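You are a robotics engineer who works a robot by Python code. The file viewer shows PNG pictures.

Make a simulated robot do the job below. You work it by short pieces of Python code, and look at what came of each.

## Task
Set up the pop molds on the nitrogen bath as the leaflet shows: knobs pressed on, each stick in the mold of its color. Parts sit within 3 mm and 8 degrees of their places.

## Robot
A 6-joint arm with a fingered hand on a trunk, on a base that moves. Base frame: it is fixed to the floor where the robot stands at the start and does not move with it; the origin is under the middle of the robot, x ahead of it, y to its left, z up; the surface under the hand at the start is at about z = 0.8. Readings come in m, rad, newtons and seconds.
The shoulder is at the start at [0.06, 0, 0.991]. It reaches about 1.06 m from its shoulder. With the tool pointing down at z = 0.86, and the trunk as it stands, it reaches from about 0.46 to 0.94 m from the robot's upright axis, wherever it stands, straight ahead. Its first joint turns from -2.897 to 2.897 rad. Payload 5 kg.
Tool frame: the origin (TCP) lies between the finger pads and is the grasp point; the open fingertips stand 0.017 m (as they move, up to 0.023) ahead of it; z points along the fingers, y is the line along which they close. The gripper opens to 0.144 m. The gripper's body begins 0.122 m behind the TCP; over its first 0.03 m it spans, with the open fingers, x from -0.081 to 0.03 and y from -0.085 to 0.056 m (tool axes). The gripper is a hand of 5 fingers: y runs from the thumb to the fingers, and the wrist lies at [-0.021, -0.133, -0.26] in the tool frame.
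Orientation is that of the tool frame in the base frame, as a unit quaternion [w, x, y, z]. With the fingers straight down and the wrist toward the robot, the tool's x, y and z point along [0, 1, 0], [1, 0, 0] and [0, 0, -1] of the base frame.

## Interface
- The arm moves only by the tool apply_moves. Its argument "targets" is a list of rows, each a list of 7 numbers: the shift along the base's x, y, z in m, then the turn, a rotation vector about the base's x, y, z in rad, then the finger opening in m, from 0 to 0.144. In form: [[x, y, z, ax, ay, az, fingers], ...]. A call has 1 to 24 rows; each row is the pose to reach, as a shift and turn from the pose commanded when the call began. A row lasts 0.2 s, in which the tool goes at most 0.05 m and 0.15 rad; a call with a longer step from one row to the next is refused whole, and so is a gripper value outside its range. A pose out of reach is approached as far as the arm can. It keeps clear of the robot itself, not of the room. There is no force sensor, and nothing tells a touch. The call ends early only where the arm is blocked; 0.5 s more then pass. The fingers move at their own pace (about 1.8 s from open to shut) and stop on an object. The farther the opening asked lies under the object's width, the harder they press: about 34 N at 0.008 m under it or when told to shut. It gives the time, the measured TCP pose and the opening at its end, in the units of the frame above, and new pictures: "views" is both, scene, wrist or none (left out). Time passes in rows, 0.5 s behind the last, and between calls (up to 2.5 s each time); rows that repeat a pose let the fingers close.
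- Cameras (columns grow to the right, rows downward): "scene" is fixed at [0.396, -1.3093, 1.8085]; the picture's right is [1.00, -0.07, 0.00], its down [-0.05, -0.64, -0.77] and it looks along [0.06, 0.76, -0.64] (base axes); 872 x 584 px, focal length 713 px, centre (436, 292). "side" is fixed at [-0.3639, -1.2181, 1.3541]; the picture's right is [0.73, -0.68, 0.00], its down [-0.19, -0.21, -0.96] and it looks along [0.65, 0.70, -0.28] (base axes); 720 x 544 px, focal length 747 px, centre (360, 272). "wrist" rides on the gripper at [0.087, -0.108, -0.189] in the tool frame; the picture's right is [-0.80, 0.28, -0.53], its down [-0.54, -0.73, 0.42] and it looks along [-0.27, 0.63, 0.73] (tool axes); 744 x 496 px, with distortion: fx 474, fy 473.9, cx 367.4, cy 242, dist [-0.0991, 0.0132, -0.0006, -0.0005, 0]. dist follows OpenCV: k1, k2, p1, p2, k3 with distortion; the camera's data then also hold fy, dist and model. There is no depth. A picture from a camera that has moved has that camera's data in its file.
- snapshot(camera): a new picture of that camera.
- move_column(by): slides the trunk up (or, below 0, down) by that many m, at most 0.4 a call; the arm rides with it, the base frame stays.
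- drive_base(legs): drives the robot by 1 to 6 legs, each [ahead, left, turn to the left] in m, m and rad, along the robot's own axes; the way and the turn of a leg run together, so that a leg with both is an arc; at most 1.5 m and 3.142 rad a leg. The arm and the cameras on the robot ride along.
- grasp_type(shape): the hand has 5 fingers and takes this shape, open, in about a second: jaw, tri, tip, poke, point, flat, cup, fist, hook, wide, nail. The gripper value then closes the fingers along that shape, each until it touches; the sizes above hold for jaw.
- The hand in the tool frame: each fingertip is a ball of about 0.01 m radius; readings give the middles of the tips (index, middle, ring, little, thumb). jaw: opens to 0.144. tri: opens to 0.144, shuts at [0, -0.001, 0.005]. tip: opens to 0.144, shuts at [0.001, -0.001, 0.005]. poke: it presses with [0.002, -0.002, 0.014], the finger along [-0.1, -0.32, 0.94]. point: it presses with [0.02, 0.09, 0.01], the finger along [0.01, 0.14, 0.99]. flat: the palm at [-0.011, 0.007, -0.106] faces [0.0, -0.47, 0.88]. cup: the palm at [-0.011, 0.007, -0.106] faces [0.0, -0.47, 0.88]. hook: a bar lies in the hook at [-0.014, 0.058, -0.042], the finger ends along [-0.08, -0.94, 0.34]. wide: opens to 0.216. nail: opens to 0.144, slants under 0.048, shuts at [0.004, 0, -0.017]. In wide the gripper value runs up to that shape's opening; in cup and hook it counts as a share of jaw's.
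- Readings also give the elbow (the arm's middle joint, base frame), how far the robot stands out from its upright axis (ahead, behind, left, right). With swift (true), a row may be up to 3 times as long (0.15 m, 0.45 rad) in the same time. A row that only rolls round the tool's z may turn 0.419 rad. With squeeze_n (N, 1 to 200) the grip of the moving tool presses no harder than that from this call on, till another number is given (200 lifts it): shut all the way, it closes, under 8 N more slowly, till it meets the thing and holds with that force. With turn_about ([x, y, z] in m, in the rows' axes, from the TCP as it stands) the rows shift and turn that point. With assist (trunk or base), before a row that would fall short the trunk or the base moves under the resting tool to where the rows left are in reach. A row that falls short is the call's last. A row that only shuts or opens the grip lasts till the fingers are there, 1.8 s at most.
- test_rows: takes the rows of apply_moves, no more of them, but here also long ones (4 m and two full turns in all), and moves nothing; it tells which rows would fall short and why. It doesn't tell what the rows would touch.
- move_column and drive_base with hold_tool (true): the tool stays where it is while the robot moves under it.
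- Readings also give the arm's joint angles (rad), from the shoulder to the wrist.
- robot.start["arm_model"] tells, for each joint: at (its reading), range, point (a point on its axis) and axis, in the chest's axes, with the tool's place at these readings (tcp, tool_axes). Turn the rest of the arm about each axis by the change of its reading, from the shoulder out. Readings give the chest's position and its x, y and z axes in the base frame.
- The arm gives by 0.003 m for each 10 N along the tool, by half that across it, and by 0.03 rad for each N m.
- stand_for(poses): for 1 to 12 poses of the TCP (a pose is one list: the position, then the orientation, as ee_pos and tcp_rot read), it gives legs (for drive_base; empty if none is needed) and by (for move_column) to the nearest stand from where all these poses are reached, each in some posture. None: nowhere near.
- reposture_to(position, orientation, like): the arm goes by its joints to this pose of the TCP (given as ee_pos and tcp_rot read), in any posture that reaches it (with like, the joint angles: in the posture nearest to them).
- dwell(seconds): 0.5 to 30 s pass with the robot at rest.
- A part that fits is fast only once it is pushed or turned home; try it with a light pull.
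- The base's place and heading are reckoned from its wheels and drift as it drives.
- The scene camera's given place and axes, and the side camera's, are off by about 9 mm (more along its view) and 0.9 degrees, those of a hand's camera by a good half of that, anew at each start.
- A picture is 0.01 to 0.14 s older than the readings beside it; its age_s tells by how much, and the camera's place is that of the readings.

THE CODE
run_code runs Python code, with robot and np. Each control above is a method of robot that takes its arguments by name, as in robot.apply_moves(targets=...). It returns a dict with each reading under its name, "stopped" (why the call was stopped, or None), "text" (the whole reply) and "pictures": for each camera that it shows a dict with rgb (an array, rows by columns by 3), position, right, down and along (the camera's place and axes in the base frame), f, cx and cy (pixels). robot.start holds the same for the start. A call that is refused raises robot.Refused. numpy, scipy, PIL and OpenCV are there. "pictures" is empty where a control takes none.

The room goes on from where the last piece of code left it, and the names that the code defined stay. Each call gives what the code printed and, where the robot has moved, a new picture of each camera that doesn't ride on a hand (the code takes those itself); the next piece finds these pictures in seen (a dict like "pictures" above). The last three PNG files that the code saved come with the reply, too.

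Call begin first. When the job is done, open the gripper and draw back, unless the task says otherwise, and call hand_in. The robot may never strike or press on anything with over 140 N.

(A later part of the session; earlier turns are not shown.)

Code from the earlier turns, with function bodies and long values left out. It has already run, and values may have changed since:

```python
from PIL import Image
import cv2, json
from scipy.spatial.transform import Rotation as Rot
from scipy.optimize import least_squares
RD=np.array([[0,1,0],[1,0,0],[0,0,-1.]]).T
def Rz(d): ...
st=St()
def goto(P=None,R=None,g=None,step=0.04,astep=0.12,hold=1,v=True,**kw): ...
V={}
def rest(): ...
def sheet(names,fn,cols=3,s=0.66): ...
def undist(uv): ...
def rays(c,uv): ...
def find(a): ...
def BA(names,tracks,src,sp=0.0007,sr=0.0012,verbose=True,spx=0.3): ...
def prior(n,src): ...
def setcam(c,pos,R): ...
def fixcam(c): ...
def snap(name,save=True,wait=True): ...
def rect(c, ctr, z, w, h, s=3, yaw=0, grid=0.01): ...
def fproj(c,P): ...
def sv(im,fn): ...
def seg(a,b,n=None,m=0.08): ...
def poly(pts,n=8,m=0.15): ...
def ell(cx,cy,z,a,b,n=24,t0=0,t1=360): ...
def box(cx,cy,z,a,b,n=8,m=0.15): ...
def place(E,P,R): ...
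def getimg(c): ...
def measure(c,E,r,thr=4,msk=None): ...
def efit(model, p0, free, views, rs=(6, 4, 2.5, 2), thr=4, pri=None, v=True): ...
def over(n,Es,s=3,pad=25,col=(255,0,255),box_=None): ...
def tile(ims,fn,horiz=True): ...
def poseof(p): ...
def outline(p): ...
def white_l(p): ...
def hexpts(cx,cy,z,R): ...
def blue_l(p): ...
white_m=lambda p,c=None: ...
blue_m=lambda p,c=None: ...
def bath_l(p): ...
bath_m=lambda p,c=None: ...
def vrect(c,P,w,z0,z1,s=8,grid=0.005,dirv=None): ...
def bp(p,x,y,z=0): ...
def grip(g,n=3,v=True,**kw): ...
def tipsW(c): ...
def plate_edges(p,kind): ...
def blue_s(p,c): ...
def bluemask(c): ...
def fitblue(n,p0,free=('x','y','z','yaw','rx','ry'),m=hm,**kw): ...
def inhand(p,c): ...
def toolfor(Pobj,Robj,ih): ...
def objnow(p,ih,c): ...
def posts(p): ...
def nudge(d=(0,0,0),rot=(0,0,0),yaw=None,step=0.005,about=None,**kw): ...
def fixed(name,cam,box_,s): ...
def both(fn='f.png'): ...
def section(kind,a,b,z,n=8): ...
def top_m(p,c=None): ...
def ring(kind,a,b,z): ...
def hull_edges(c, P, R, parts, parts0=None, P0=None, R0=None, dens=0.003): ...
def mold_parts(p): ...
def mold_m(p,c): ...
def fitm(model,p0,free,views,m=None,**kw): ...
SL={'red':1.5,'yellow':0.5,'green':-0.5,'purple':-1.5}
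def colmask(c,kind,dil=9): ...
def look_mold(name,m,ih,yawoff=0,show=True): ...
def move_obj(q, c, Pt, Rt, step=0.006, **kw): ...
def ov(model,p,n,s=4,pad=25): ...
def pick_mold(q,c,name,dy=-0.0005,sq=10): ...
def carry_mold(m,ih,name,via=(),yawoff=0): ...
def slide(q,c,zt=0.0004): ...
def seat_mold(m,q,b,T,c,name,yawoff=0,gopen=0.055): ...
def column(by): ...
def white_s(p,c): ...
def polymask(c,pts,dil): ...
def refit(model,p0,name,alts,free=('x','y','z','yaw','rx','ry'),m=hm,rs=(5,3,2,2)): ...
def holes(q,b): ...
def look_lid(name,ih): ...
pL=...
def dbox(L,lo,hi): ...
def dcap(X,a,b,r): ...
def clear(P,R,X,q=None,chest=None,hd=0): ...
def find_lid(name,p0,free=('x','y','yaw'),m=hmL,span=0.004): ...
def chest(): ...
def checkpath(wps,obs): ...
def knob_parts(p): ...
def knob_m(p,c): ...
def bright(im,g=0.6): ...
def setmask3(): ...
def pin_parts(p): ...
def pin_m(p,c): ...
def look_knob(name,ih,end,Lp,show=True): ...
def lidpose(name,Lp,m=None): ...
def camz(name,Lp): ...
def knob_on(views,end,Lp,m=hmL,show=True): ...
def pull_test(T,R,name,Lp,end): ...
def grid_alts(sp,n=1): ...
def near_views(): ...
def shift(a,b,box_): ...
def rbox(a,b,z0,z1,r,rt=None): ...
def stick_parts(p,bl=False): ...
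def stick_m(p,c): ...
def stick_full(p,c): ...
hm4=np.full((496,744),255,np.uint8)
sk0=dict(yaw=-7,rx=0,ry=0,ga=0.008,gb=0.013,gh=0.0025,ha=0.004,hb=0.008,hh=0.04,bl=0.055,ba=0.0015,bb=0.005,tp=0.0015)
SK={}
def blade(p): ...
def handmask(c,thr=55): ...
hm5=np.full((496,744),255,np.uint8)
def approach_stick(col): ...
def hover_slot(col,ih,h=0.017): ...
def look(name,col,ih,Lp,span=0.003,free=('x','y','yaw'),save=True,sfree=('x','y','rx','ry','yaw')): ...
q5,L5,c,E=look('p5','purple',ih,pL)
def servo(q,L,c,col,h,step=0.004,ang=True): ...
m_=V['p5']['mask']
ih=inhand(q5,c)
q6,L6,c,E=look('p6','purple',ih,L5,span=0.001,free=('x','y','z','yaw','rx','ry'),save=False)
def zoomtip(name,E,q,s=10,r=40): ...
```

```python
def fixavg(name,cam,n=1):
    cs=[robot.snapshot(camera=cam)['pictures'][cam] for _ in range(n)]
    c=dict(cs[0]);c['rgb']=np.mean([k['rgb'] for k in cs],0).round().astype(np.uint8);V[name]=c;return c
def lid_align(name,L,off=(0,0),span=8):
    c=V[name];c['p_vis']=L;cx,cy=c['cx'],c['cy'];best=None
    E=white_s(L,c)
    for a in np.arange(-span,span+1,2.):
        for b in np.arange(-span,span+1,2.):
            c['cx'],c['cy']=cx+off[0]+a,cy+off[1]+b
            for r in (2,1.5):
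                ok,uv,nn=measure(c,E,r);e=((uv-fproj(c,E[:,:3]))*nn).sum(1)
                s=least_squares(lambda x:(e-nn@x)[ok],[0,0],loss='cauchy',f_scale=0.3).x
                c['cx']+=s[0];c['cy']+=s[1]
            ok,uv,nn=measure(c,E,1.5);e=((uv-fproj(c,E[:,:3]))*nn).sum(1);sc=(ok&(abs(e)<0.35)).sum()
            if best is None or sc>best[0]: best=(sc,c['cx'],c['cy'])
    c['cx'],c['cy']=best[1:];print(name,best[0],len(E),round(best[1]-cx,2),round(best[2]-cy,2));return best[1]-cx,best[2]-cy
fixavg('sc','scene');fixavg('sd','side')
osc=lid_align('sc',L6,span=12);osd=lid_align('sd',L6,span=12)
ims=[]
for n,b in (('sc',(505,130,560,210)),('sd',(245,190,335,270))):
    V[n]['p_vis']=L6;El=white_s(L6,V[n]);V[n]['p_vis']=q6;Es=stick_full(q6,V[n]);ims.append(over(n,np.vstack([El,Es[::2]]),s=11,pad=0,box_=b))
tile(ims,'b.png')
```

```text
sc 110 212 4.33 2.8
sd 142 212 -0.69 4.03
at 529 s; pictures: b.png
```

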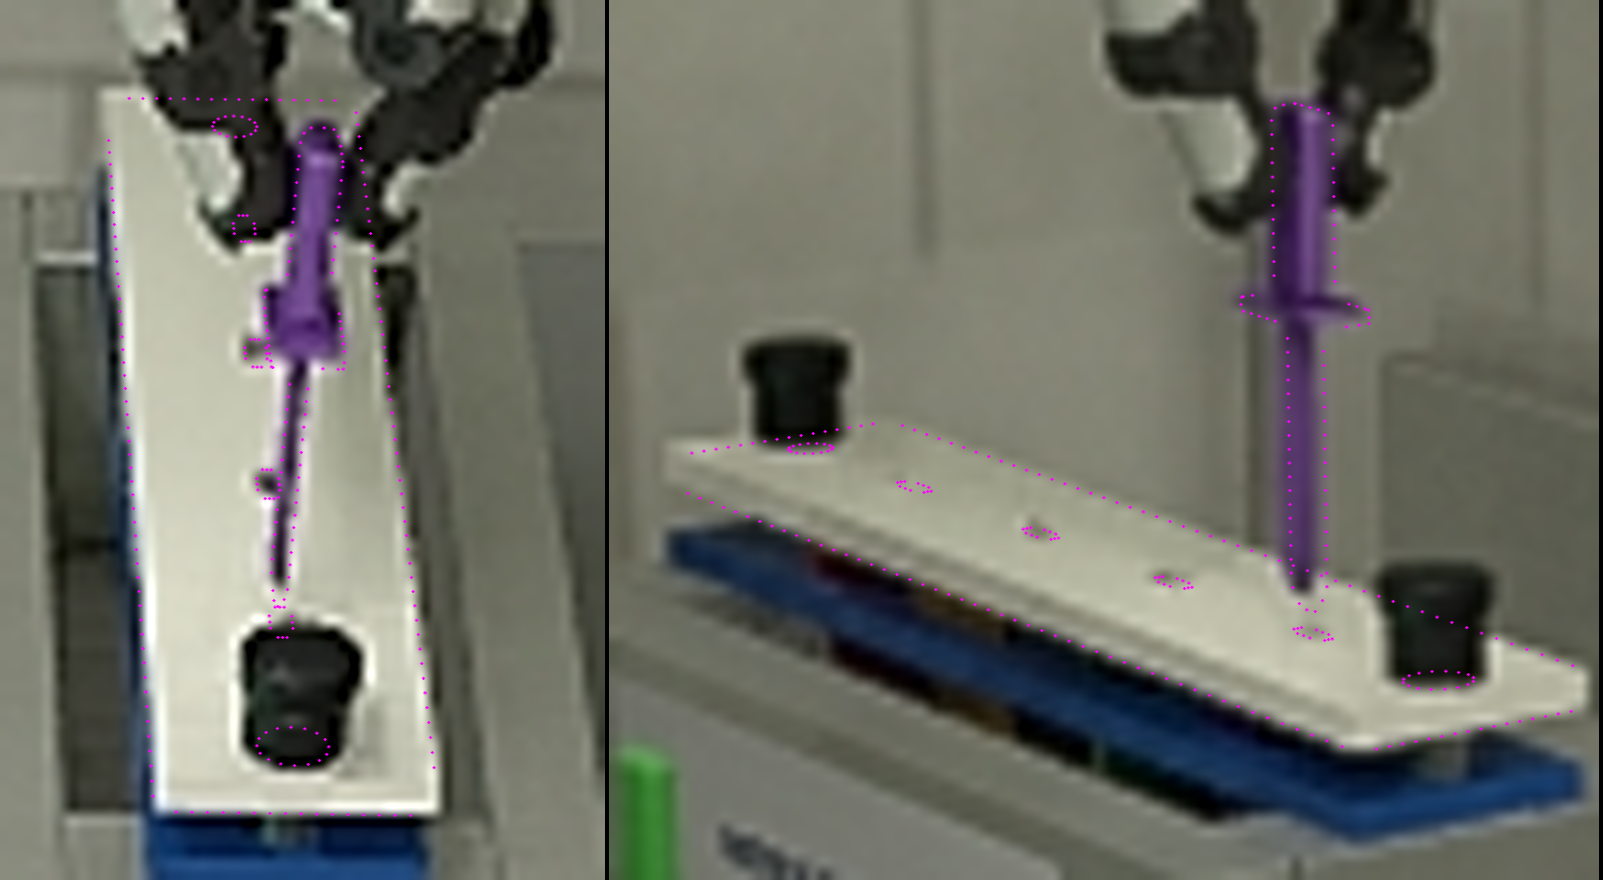

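```python
def rel(q,L,col):
    PL,RL=poseof(L);P,R=poseof(q);S=np.array([0,SL[col]*0.0578,0])
    tip=RL.T@(P+R@[0,0,-q['bl']]-PL)-S;org=RL.T@(P-PL)-S
    print('tip',(tip*1e3).round(1),'guard',(org*1e3).round(1),'ang',Rot.from_matrix(RL.T@R).as_euler('ZXY',degrees=True).round(1));return tip,org
V['p6']['mask']=hm4
for n in ('sc','sd'): V[n]['mask']=colmask(V[n],'purple',5)
for bl in (0.06,0.061,0.062):
    qq=fitm(stick_full,dict(q6,bl=bl),['x','y','rx','ry','yaw'],['p6'],None,rs=(3,2,2));rel(qq,L6,'purple')
qq=fitm(stick_full,dict(q6,bl=0.06),['x','y','rx','ry','yaw'],['p6'],None,rs=(3,2,2))
qq3=fitm(stick_full,qq,['x','y','z','rx','ry','yaw','bl','tp'],['p6','sc','sd'],None,rs=(2,1.5,1.5));rel(qq3,L6,'purple');print(inhand(qq3,V['p6'])[0])
ims=[]
for n,b in (('sc',(515,130,550,200)),('sd',(290,190,335,260))):
    V[n]['p_vis']=L6;El=white_s(L6,V[n]);V[n]['p_vis']=qq;Es=stick_full(qq,V[n]);ims.append(over(n,np.vstack([El,Es[::2]]),s=11,pad=0,box_=b))
V['p6']['p_vis']=qq
tile(ims+[ov(stick_full,qq,'p6',7,10)],'b.png')
```

```text
{'x': 0.7131, 'y': 0.1234, 'rx': 1.1314, 'ry': 1.664, 'yaw': -6.2722} n 76 med 0.05
tip [-2.7  0.4  9.9] guard [-0.2 -0.9 69.8] ang [0.6 1.2 2.4]
{'x': 0.7131, 'y': 0.1234, 'rx': 0.9077, 'ry': 1.394, 'yaw': -6.2} n 77 med 0.08
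tip [-2.5  0.1  8.9] guard [-0.2 -0.9 69.8] ang [0.7 1.  2.1]
{'x': 0.7131, 'y': 0.1234, 'rx': 0.6674, 'ry': 1.096, 'yaw': -6.2255} n 80 med 0.07
tip [-2.2 -0.1  7.9] guard [-0.2 -0.9 69.8] ang [0.7 0.7 1.8]
{'x': 0.7131, 'y': 0.1234, 'rx': 1.1314, 'ry': 1.664, 'yaw': -6.2722} n 76 med 0.05
{'x': 0.7123, 'y': 0.1242, 'z': 0.994, 'rx': 0.7303, 'ry': 1.0037, 'yaw': -6.67, 'bl': 0.0613, 'tp': 0.0021} n 315 med 0.16
tip [-2.9  0.6 10.3] guard [-1.1 -0.2 71.5] ang [0.3 0.8 1.7]
[ 0.0001 -0.0017  0.0346]
at 529 s; pictures: b.png
```

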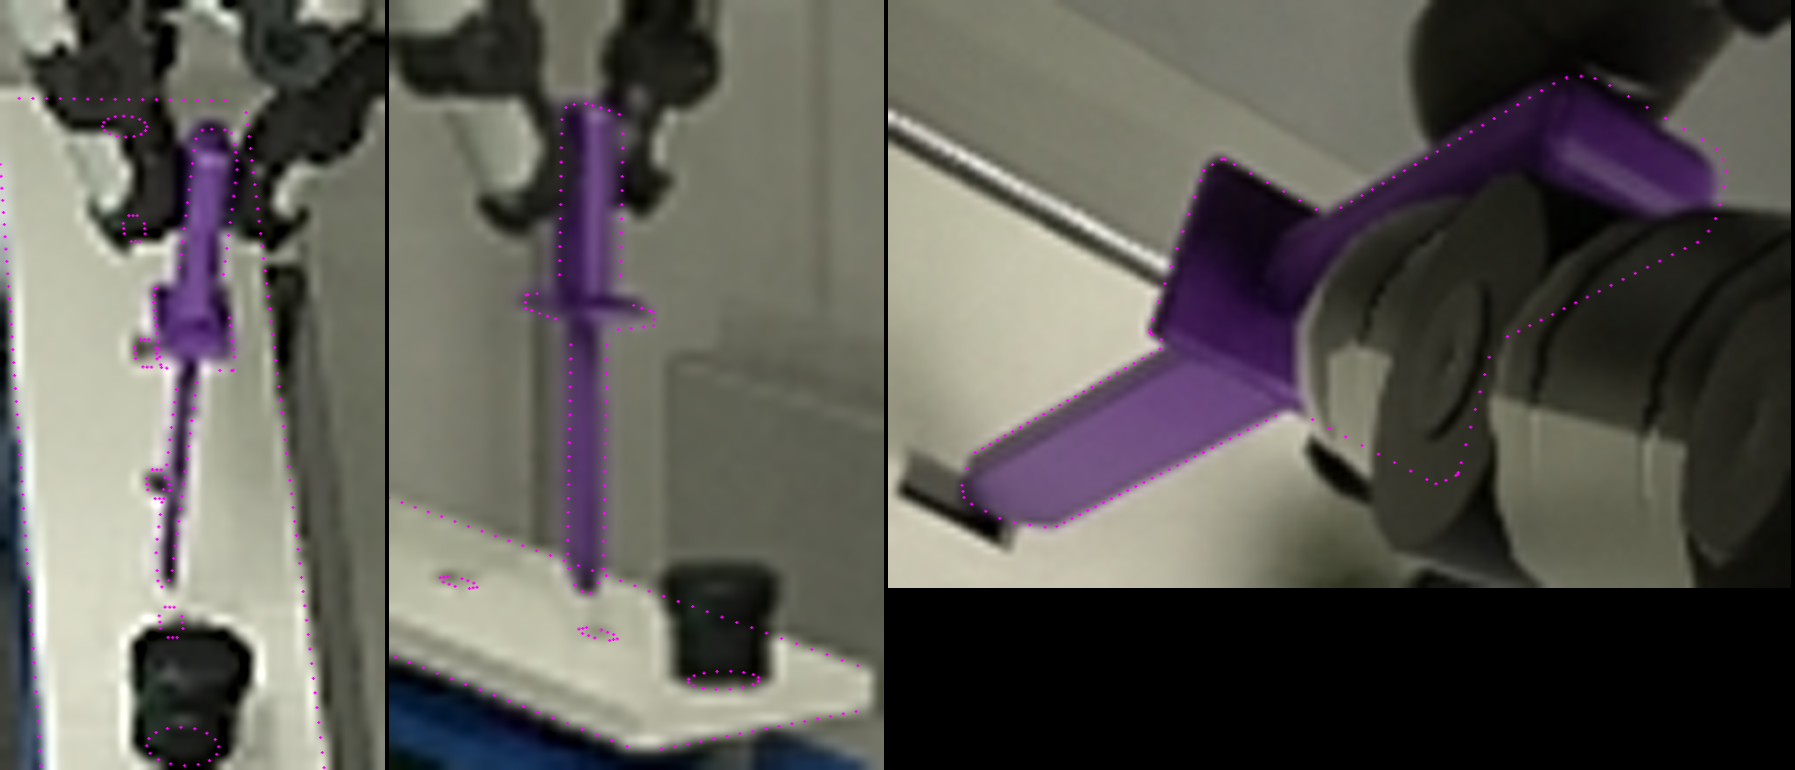

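```python
sk0.update(bl=0.061,tp=0.0022)
for k in SK: SK[k].update(bl=0.061,tp=0.0022)
def look3(name,col,ih,Lp,span=0.001,zfree=True,tipvis=True,pic=True):
    c=snap(name,False);fixavg('sc','scene');fixavg('sd','side')
    q=objnow(dict(sk0),ih,c)
    P,R=poseof(q);uv=fproj(c,np.vstack(stick_parts(q,1))@R.T+P).astype(np.int32)
    m=hm4.copy();mm=np.zeros_like(m);cv2.fillConvexPoly(mm,cv2.convexHull(uv),255);m[cv2.dilate(mm,np.ones((11,11)))>0]=0
    for k in ('purple','green','yellow','red'): m[colmask(c,k,7)>0]=0
    L=find_lid(name,Lp,('x','y','yaw'),m,span)
    L=fitm(white_s,L,['x','y','z','yaw','rx','ry'],[name],m,rs=(2,2),v=False,pri=dict(z=0.001,rx=0.3,ry=0.3))
    lid_align('sc',L,osc,0);lid_align('sd',L,osd,0)
    c['mask']=hm4
    for n in ('sc','sd'): V[n]['mask']=colmask(V[n],col,5)
    if not tipvis:
        PL,RL=poseof(L)
        def mod(p,c):
            E=stick_full(p,c);E0=stick_full(c['p_vis'],c);return E[((E0[:,:3]-PL)@RL)[:,2]>0.004]
    else: mod=stick_full
    q=fitm(mod,q,['x','y','rx','ry','yaw'],[name],None,rs=(4,3,2),v=False,pri=dict(yaw=5,rx=5,ry=5))
    q=fitm(mod,q,['x','y','z','rx','ry','yaw'] if zfree else ['x','y','rx','ry','yaw'],[name,'sc','sd'],None,rs=(2,1.5,1.5),v=False)
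    rel(q,L,col);print('inhand',(inhand(q,c)[0]*1e3).round(1),'lid',[round(L[k],4) for k in ('x','y','z','yaw','rx','ry')])
    if pic:
        ims=[];P,R=poseof(q)
        for n in ('sc','sd'):
            u=fproj(V[n],P-[0,0,0.015])[0].astype(int)
            V[n]['p_vis']=L;El=white_s(L,V[n]);V[n]['p_vis']=q;Es=stick_full(q,V[n]);ims.append(over(n,np.vstack([El,Es[::3]]),s=9,pad=0,box_=(u[0]-18,u[1]-32,u[0]+18,u[1]+32)))
        c['p_vis']=q;Es=stick_full(q,c);c['p_vis']=L;El=white_s(L,c)
        tile(ims+zoomtip(name,np.vstack([Es,El]),q,7),'b.png')
    return q,L,c
ih=inhand(dict(qq3),V['p6'])
servo(qq3,L6,V['p6'],'purple',0.003)
q7,L7,c=look3('p7','purple',ih,dict(pL,x=L6['x'],y=L6['y']))
```

```text
score 105 {'x': 0.7248, 'y': 0.2105, 'yaw': -6.8632}
sc 112 212 4.3 2.82
sd 129 212 -0.89 4.06
tip [1.  0.4 3.3] guard [ 0.5  0.6 64.3] ang [ 0.5 -0.2 -0.4]
inhand [ 0.  -1.8 35.4] lid [0.725, 0.2105, 0.9225, -6.8602, 0.1339, -0.1928]
at 530 s; pictures: scene, side, b.png
```

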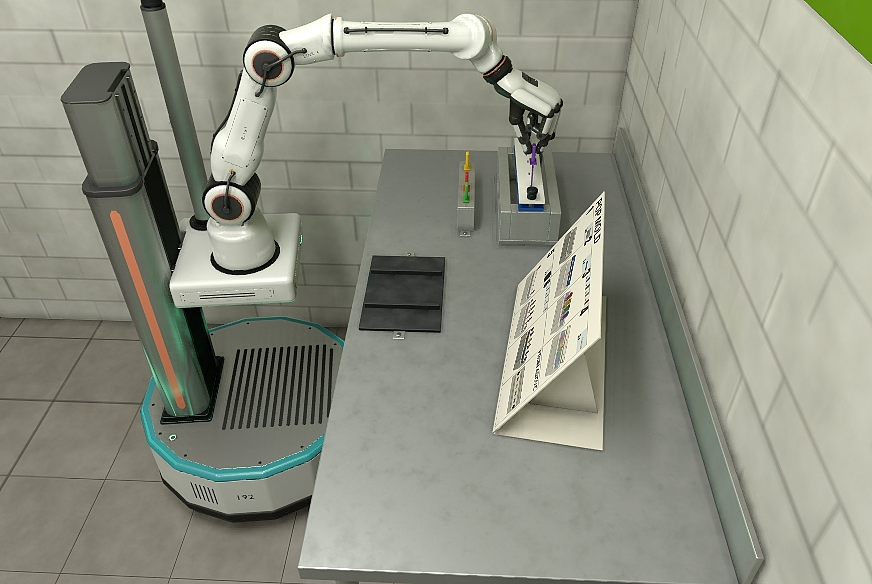

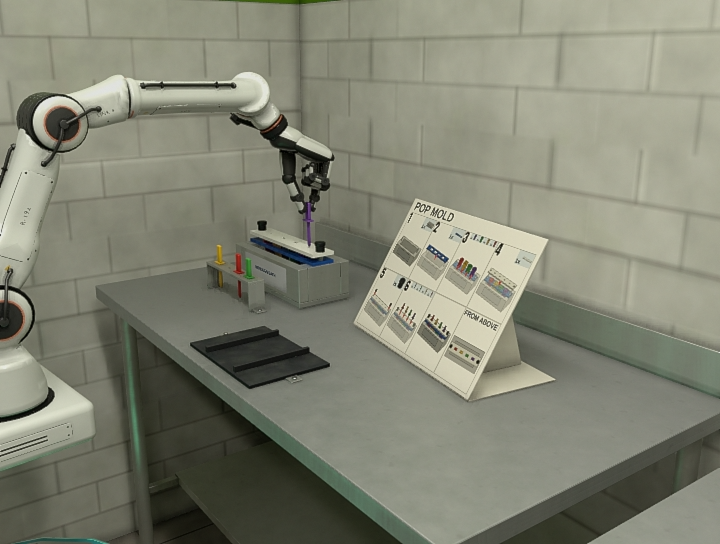

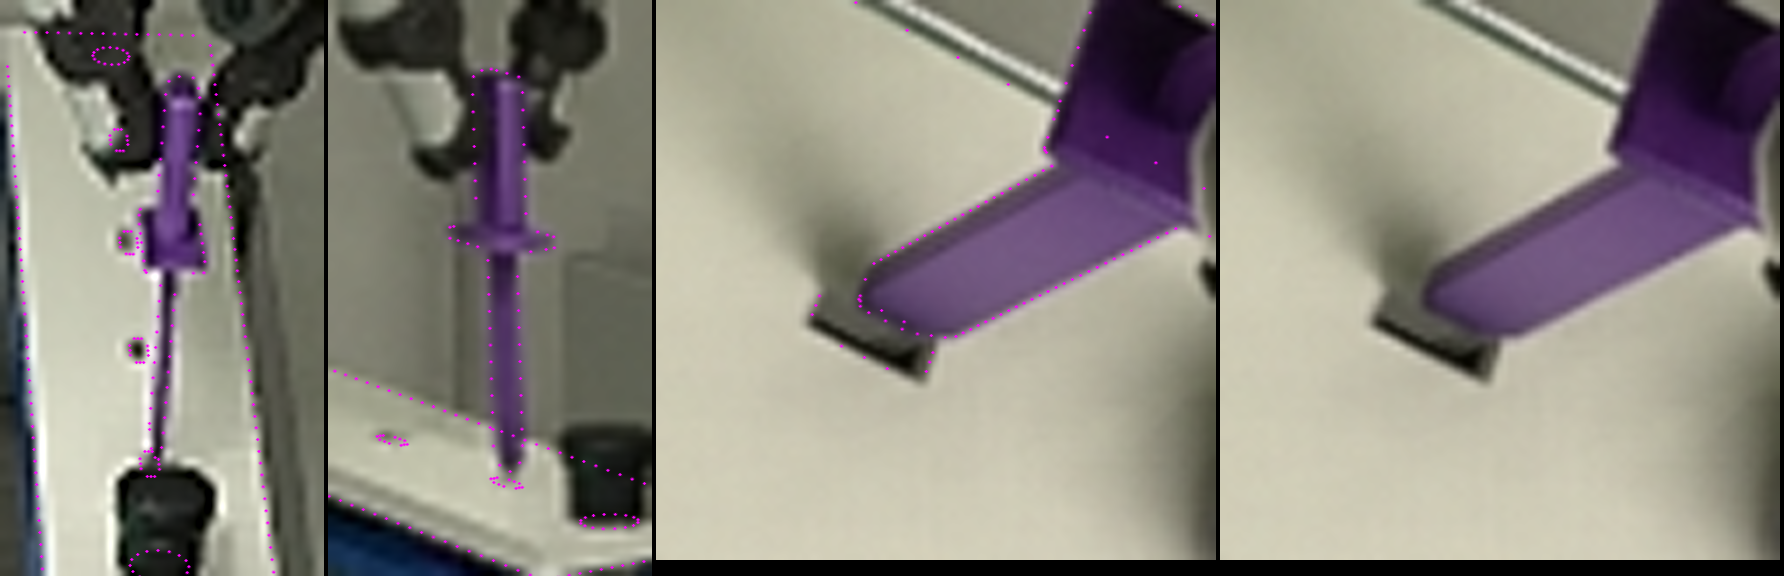

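```python
ih=inhand(q7,c)
nudge((-0.001,-0.0003,-0.001),step=0.002,v=False)
nudge((0,0,-0.008),step=0.002,v=False)
q8,L8,c=look3('p8','purple',ih,L7,tipvis=False)
```

```text
score 100 {'x': 0.7262, 'y': 0.2098, 'yaw': -6.7902}
sc 116 212 3.77 2.69
sd 139 212 -1.48 4.07
tip [-0.2  0.4 -6.4] guard [-0.2 -0.3 54.6] ang [-0.6  0.7  0. ]
inhand [ 0.3 -2.1 35.6] lid [0.7262, 0.2098, 0.9225, -6.8071, 0.0975, -0.1431]
at 533 s; pictures: scene, side, b.png
```

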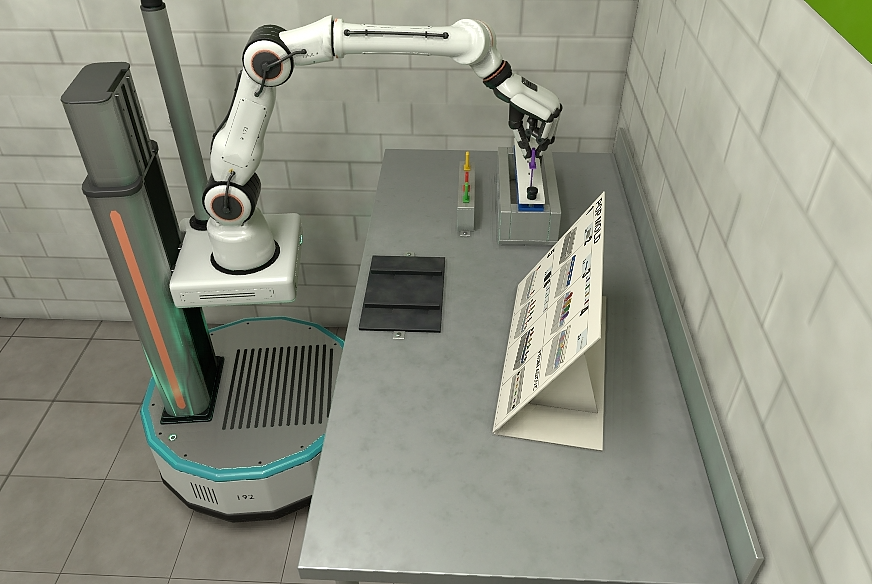

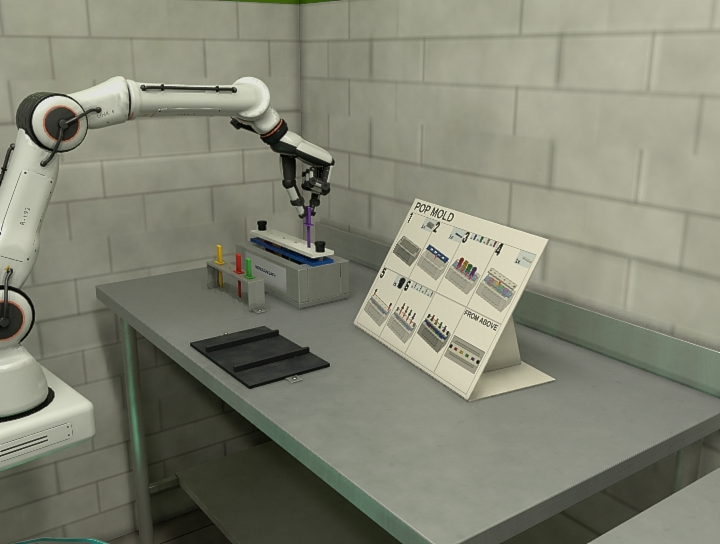

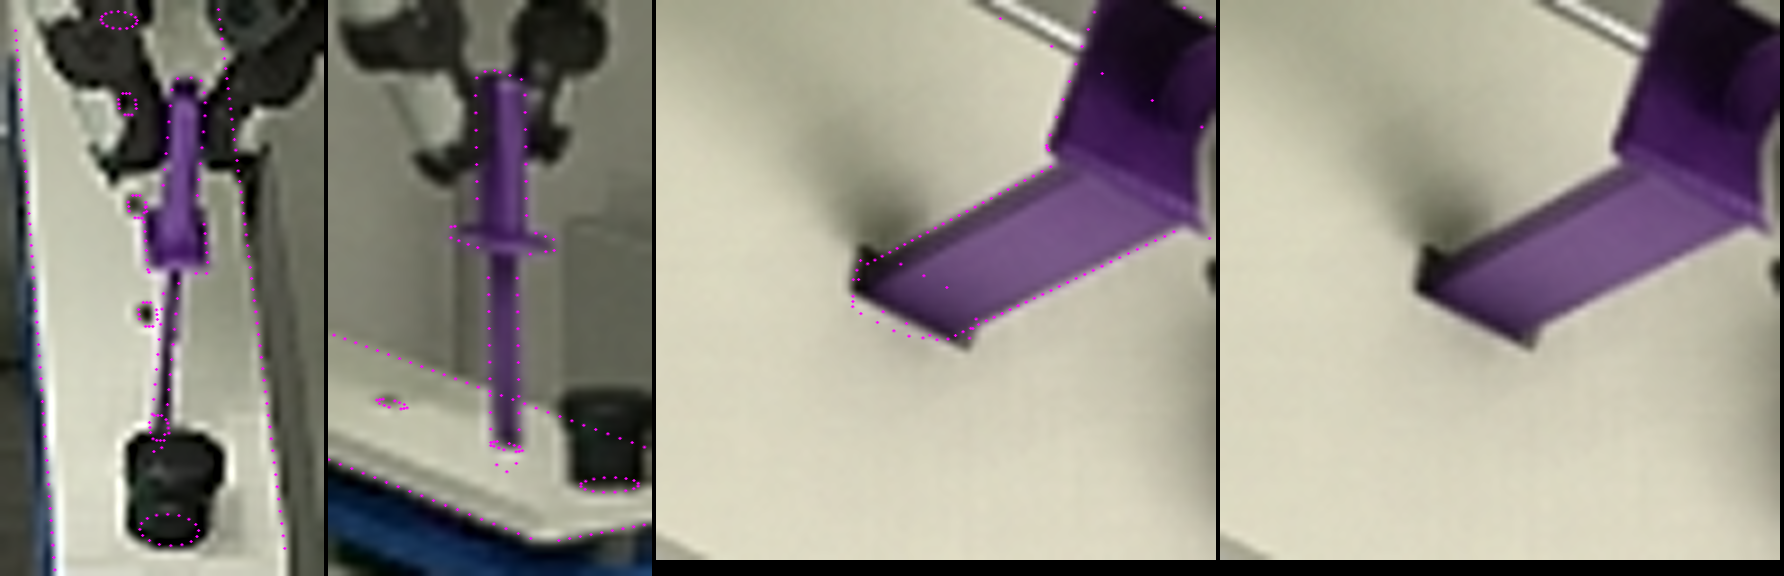

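```python
nudge((0,0,-0.025),step=0.004,v=False)
q9,L9,c=look3('p9','purple',ih,L8,tipvis=False,pic=False)
tip,org=rel(q9,L9,'purple')
assert abs(inhand(q9,c)[0][2]-ih[0][2])<0.002
nudge((-org[0]*0.7,-org[1]*0.7,-(org[2]-0.005)),step=0.004,v=False)
q10,L10,c=look3('p10','purple',ih,L9,tipvis=False)
```

```text
score 97 {'x': 0.7249, 'y': 0.2101, 'yaw': -6.8831}
sc 81 212 4.25 2.6
sd 130 212 -1.04 4.01
tip [  0.    0.4 -30.1] guard [-0.5 -0.3 30.9] ang [ 0.2  0.7 -0.5]
inhand [ 0.7 -2.3 34.8] lid [0.7249, 0.2101, 0.9225, -6.8417, 0.1803, -0.225]
tip [  0.    0.4 -30.1] guard [-0.5 -0.3 30.9] ang [ 0.2  0.7 -0.5]
score 101 {'x': 0.7254, 'y': 0.2101, 'yaw': -6.8738}
sc 79 212 4.26 2.97
sd 133 212 -1.29 4.13
tip [  2.5  -2.1 -59.1] guard [ 1.2 -1.   1.9] ang [-0.2 -1.  -1.2]
inhand [-0.1 -1.5 37.1] lid [0.7252, 0.2102, 0.923, -6.8943, 0.1012, -0.1774]
at 539 s; pictures: scene, side, b.png
```

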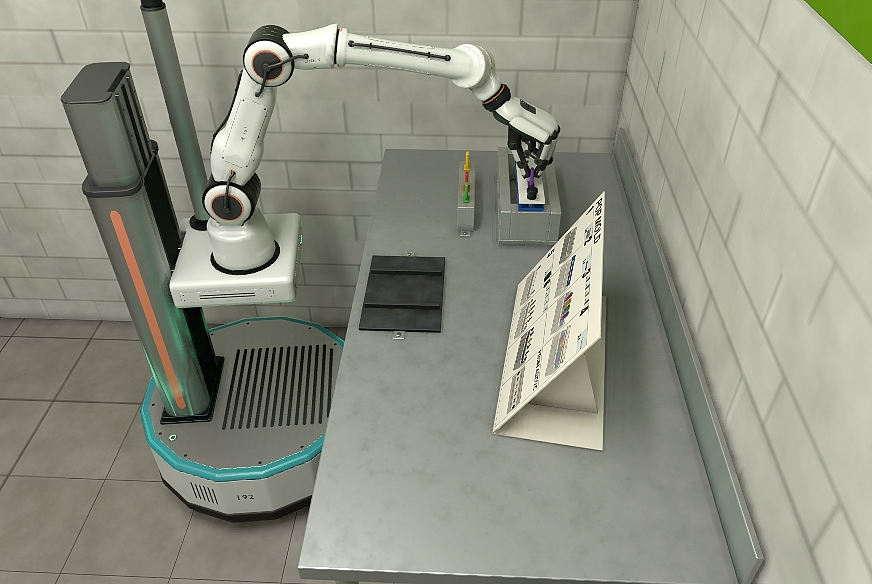

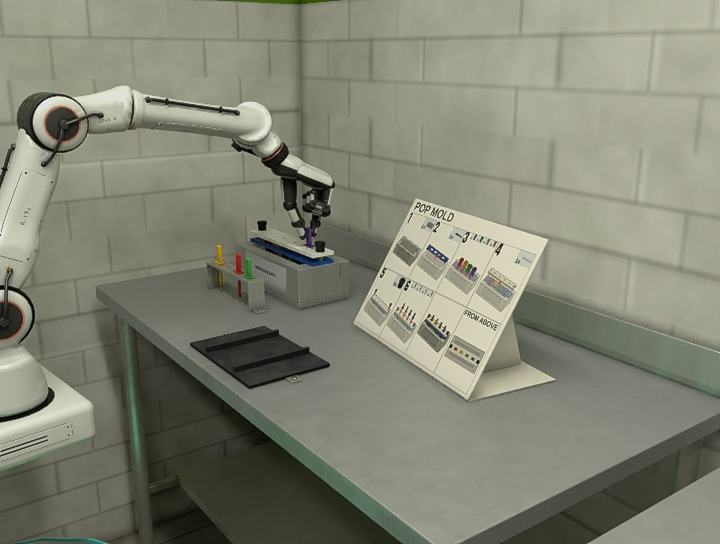

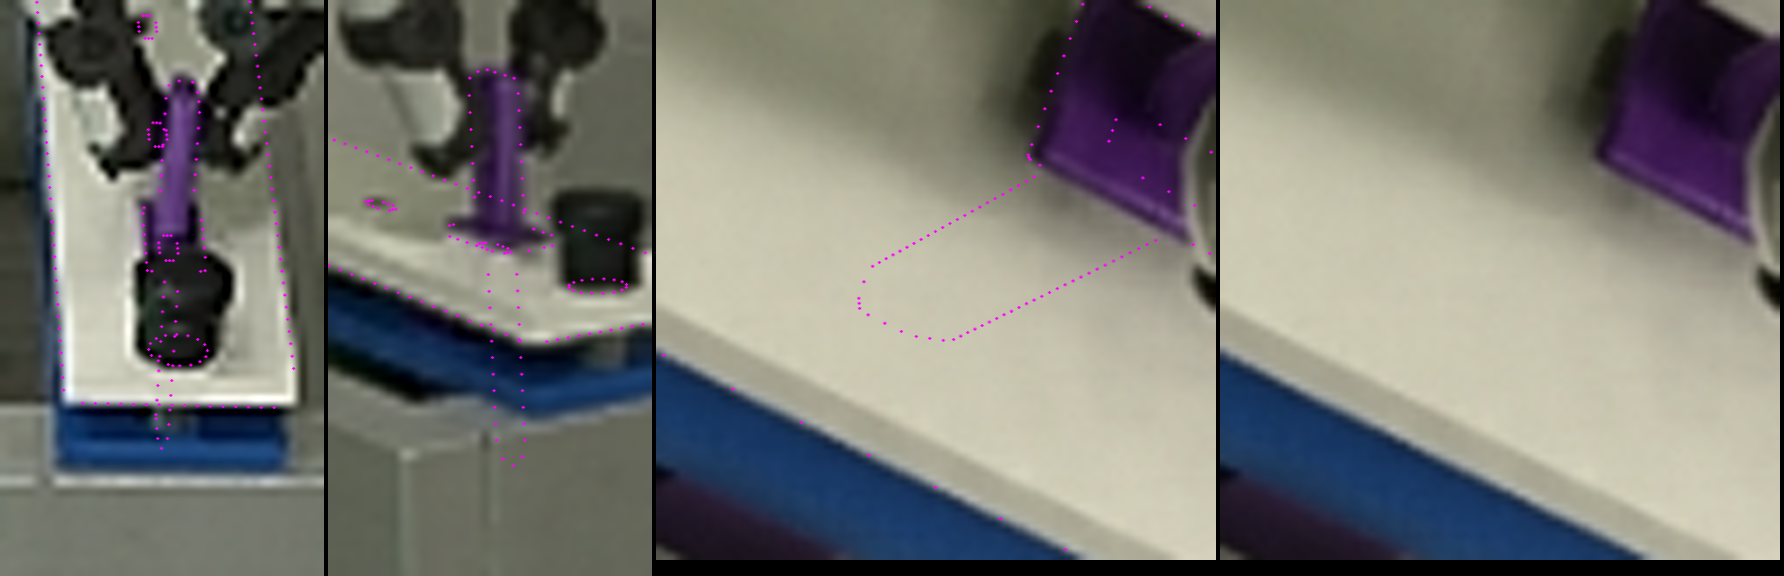

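```python
print(st.mP)
nudge((0,0,-0.004),step=0.0015,v=False);c=snap('p11',False);print(c['mP'])
grip(0.028,n=4)
c=snap('p12',False)
def seat(name,col,Lp,m=None,pic=True):
    c=V[name];m=hm5 if m is None else m
    ml=m.copy()
    for k in ('purple','green','yellow','red'): ml[colmask(c,k,7)>0]=0
    L=find_lid(name,Lp,('x','y','yaw'),ml,0.002)
    S=bp(L,0,SL[col]*0.0578,0);q=dict(sk0,x=S[0],y=S[1],z=S[2],yaw=L['yaw'],rx=0,ry=0)
    mk=np.minimum(m,colmask(c,col,9))
    q=fitm(stick_m,q,['x','y','yaw'],[name],mk,rs=(4,3,2),v=False);rel(q,L,col)
    q2=fitm(stick_m,q,['x','y','z','yaw','rx','ry'],[name],mk,rs=(3,2,2),v=False);rel(q2,L,col)
    return q,L,ov(stick_m,q,name,6,25)
q12,L12,a1=seat('p12','purple',L10)
goto(st.P+[0,0,0.035],step=0.008,v=False);c=snap('p13',True)
q13,L13,a2=seat('p13','purple',L12)
tile([a1,a2],'b.png')
```

```text
[0.7155 0.1238 0.9624]
[0.7153 0.1239 0.9583]
grip 0.028 -> 0.025 [[0.0004, 0.0243, 0.0059], [-0.0124, -0.0063, -0.0674], [-0.0351, -0.0104, -0.0786], [-0.0513, -0.012, -0.0876], [0.0, -0.0264, 0.0053]]
score 104 {'x': 0.7247, 'y': 0.2103, 'yaw': -6.8235}
tip [  0.1  -0.2 -61. ] guard [ 0.3 -0.1 -0. ] ang [ 0.7 -0.1  0.2]
tip [  1.   -1.4 -61.2] guard [ 0.5 -0.4 -0.2] ang [ 0.7 -0.9 -0.5]
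score 94 {'x': 0.7253, 'y': 0.2099, 'yaw': -6.926}
tip [ -0.   -0.4 -61. ] guard [ 0.2 -0.3  0. ] ang [-0.4 -0.1  0.2]
tip [ -0.1  -0.8 -60.6] guard [-0.  -0.3  0.4] ang [-0.3 -0.5  0. ]
at 545 s; pictures: scene, side, p13.png, b.png
```

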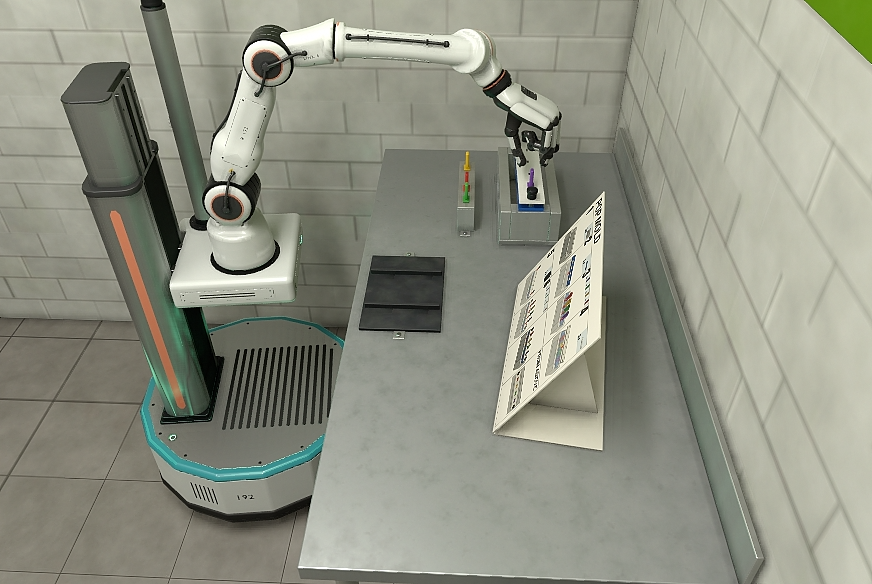

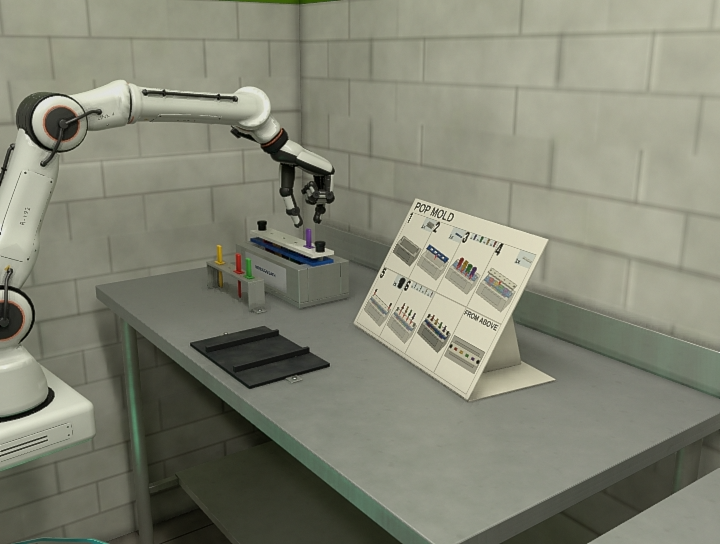

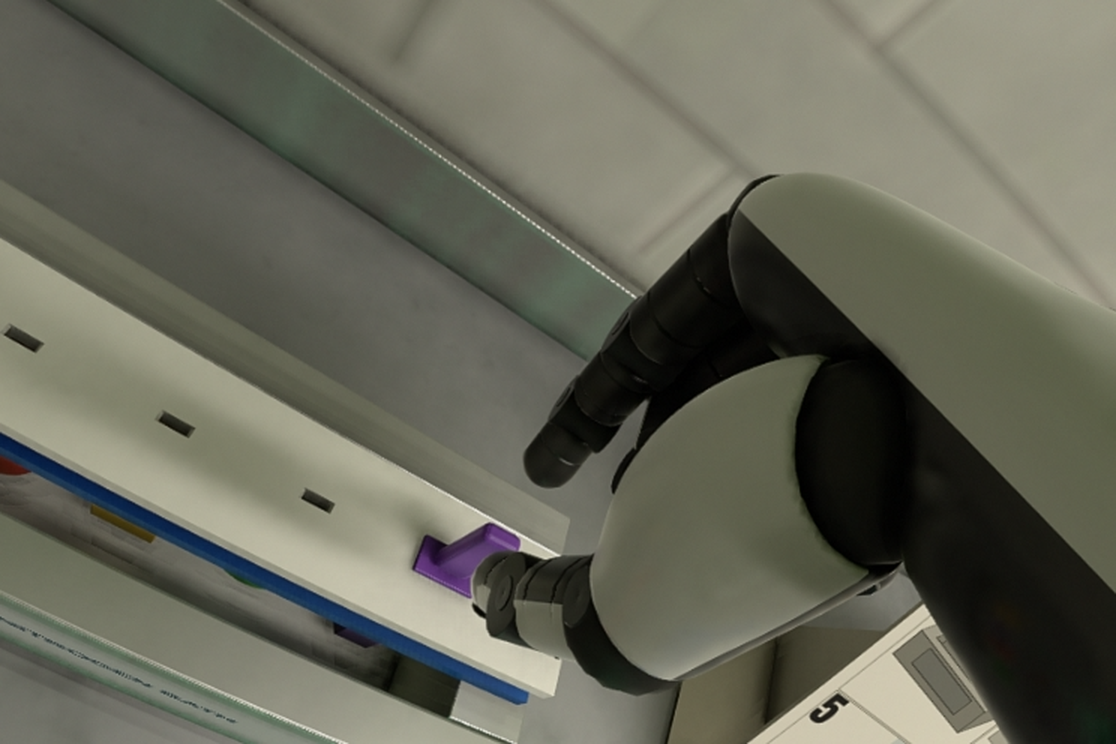

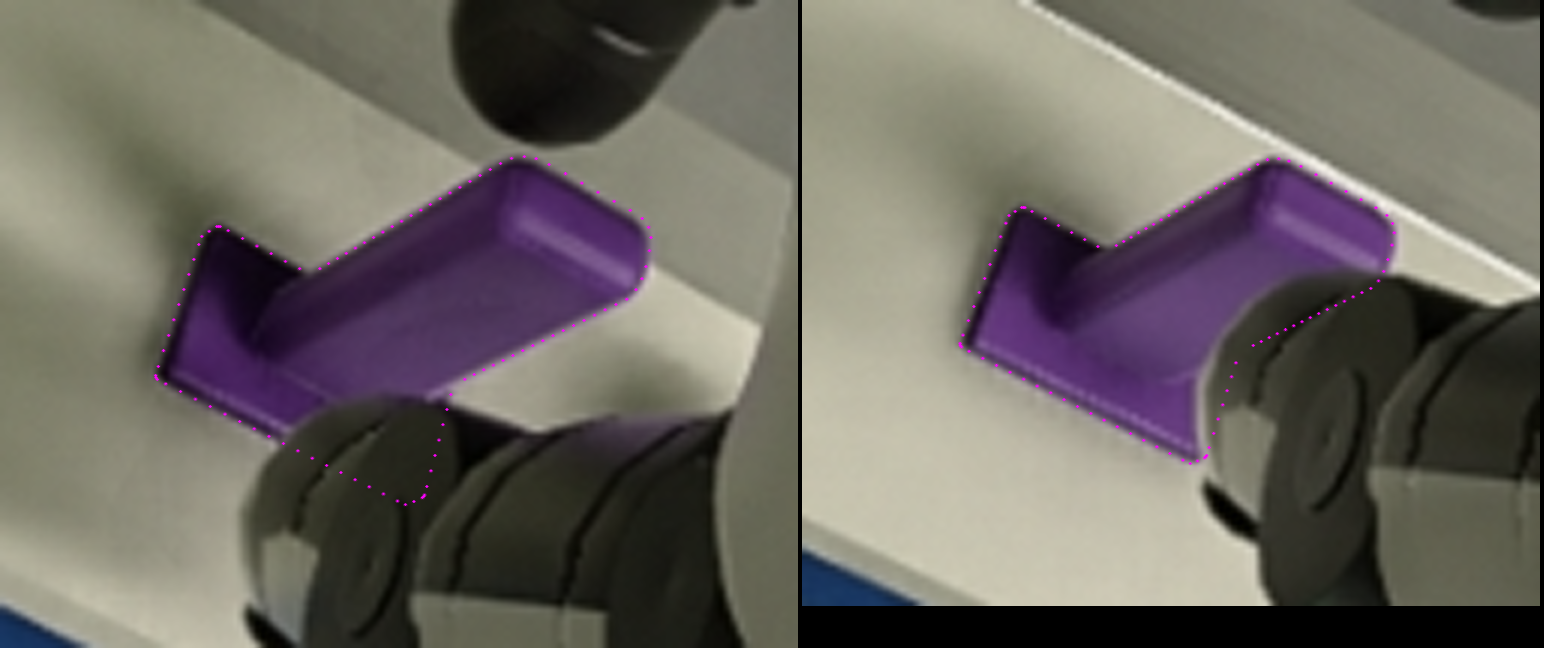

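```python
pL=dict(pL,x=L13['x'],y=L13['y'],z=0.9228)
def to_rack(col):
    goto((st.P[0],st.P[1],1.01),step=0.02,v=False,hold=0)
    goto((SK[col]['x'],SK[col]['y'],1.01),Rz(-6.9)@RD,step=0.03,v=False,hold=0)
    return approach_stick(col)
q,c=to_rack('green');sv(np.array(Image.open('a.png')),'b.png')
```

```text
{'x': 0.5675, 'y': 0.1608} n 70 med 0.18
{'x': 0.5679, 'y': 0.1604} n 70 med 0.22
[ 0.0008 -0.0007  0.0389] [0.0004, 0.0243, 0.0059] [-0.0003, -0.0243, 0.0045]
at 553 s; pictures: scene, side, a.png, b.png
```

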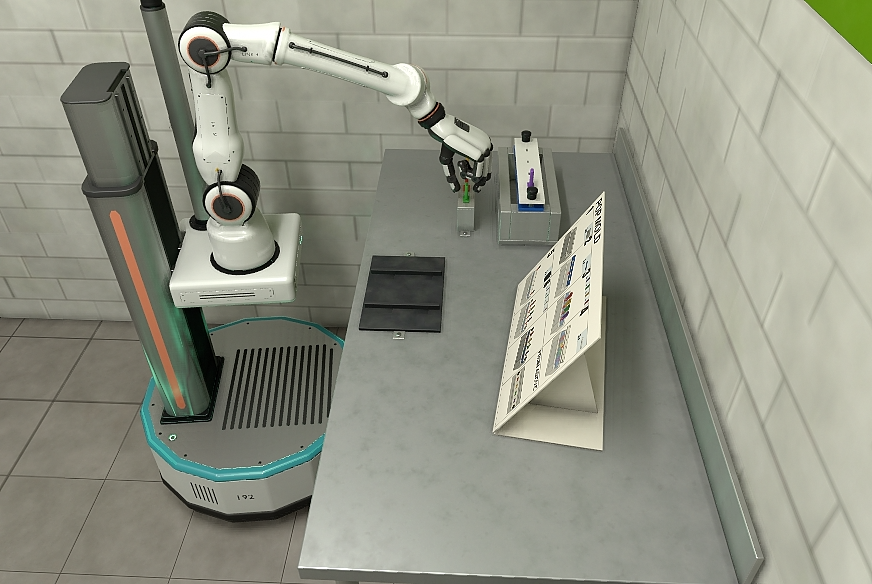

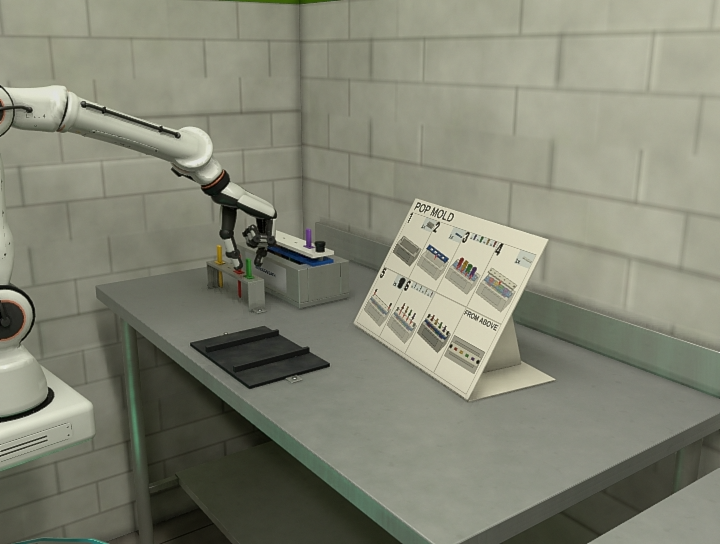

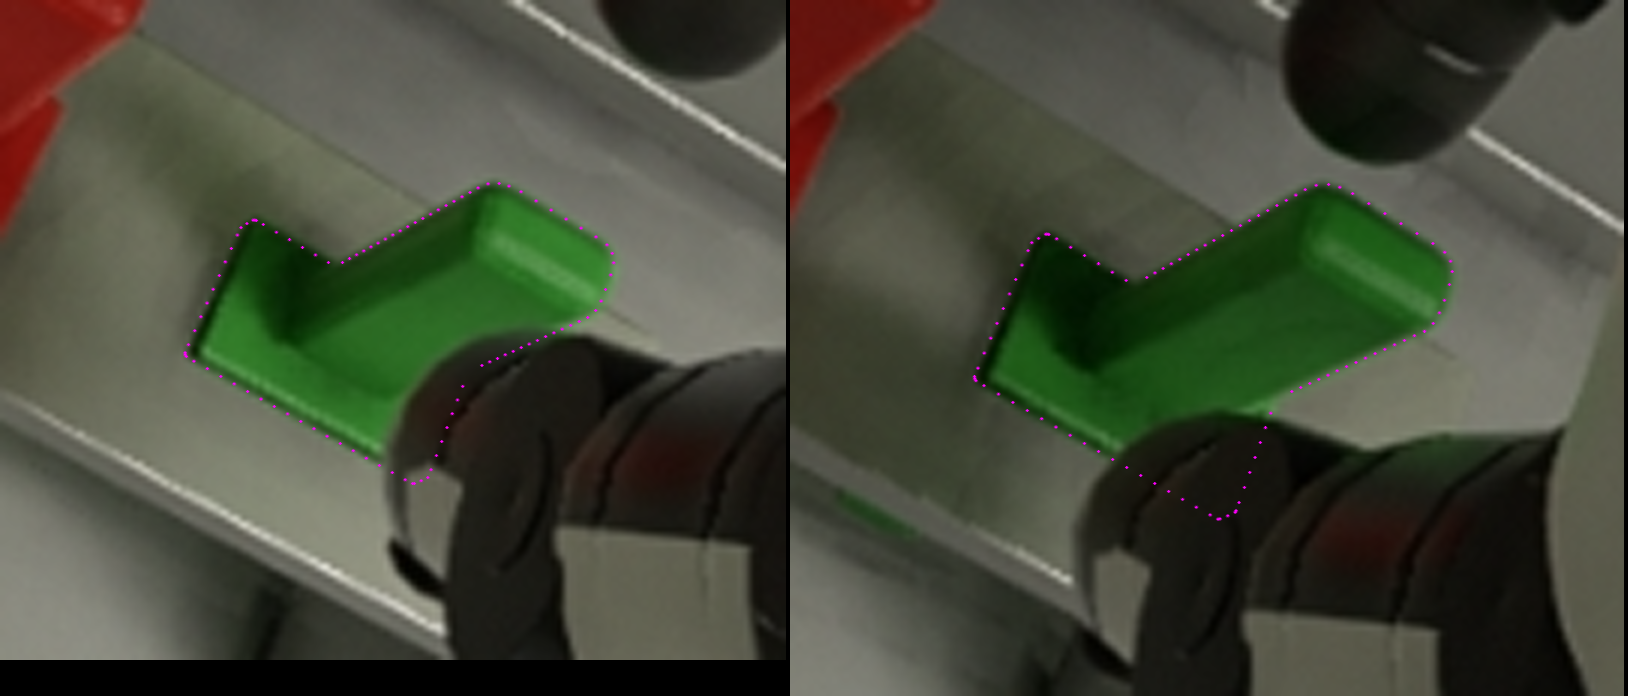

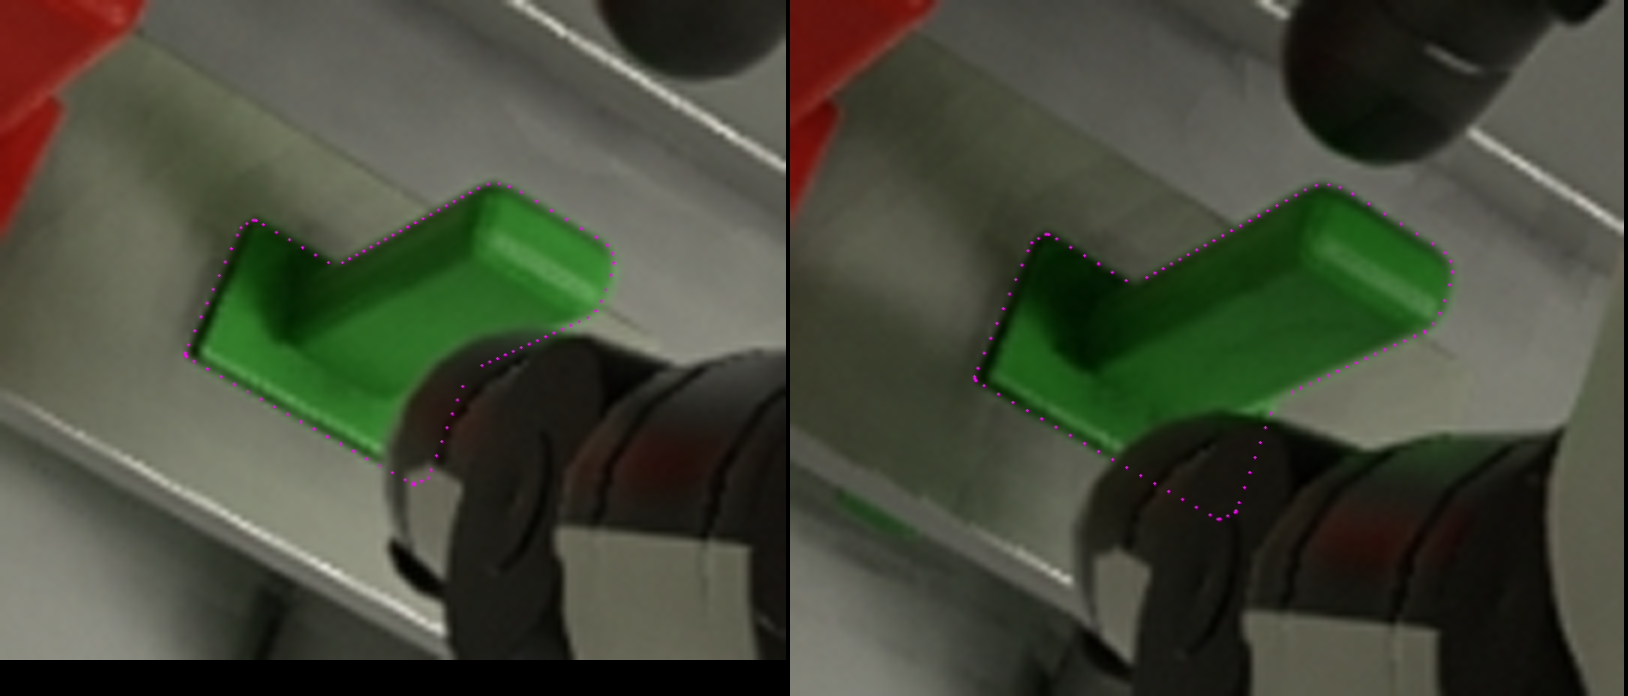

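```python
def pick(col,q,c):
    a=inhand(q,c)[0]
    goto(st.P+st.R@(a-[0.0003,-0.0003,0.0365]),step=0.003,v=False)
    r=grip(0.0,n=5,squeeze_n=10);c=snap(col+'2',False)
    q=fitm(stick_m,q,['x','y'],[col+'2'],hm4,rs=(4,3,2));ih0=inhand(q,c);print(ih0[0])
    assert 0.002<r['gripper_width']<0.007
    goto(st.P+[0,0,0.03],step=0.006,v=False,hold=0)
    goto(st.P+[0,0,0.05],step=0.008,v=False);c=snap(col+'3',False)
    q=objnow(dict(sk0),(ih0[0]-[0,0,0.001],ih0[1]),c)
    q=fitm(stick_full,q,['x','y','rx','ry','yaw'],[col+'3'],hm4,rs=(6,4,3,2),pri=dict(yaw=5));ih=inhand(q,c);print(ih[0])
    return ih,ov(stick_full,q,col+'3',6,15)
def hover_slot(col,ih,h=0.014):
    S=bp(pL,0,SL[col]*0.0578,0)
    P,R=toolfor(np.array([S[0],S[1],0.9228+0.061+h]),Rz(pL['yaw']),ih)
    goto((st.P[0],st.P[1],1.04),step=0.02,v=False,hold=0)
    goto((0.645+0.12*(st.P[1]-0.2),st.P[1],1.04),R,step=0.025,v=False,hold=0)
    goto((0.645+0.12*(P[1]-0.2),P[1]+0.008,1.04),R,step=0.025,v=False,hold=0)
    goto(P,R,step=0.02,v=False)
ih,a1=pick('green',q,c);sv(a1,'a.png')
hover_slot('green',ih)
qg,Lg,c=look3('g5','green',ih,pL,span=0.002)
```

```text
grip 0.0 -> 0.0017 [[0.0012, 0.0101, 0.0062], [-0.012, -0.0037, -0.0818], [-0.0359, -0.0081, -0.0917], [-0.0525, -0.0081, -0.0995], [-0.0001, -0.0138, 0.0041]]
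{'x': 0.5667, 'y': 0.1614} n 27 med 0.39
[ 0.0003 -0.0012  0.0356]
Traceback (most recent call last):
  File "code102", line 19, in <module>
    ih,a1=pick('green',q,c);sv(a1,'a.png')
          ~~~~^^^^^^^^^^^^^
  File "code102", line 6, in pick
    assert 0.002<r['gripper_width']<0.007
           ^^^^^^^^^^^^^^^^^^^^^^^^^^^^^^
AssertionError
at 556 s; pictures: scene, side
```

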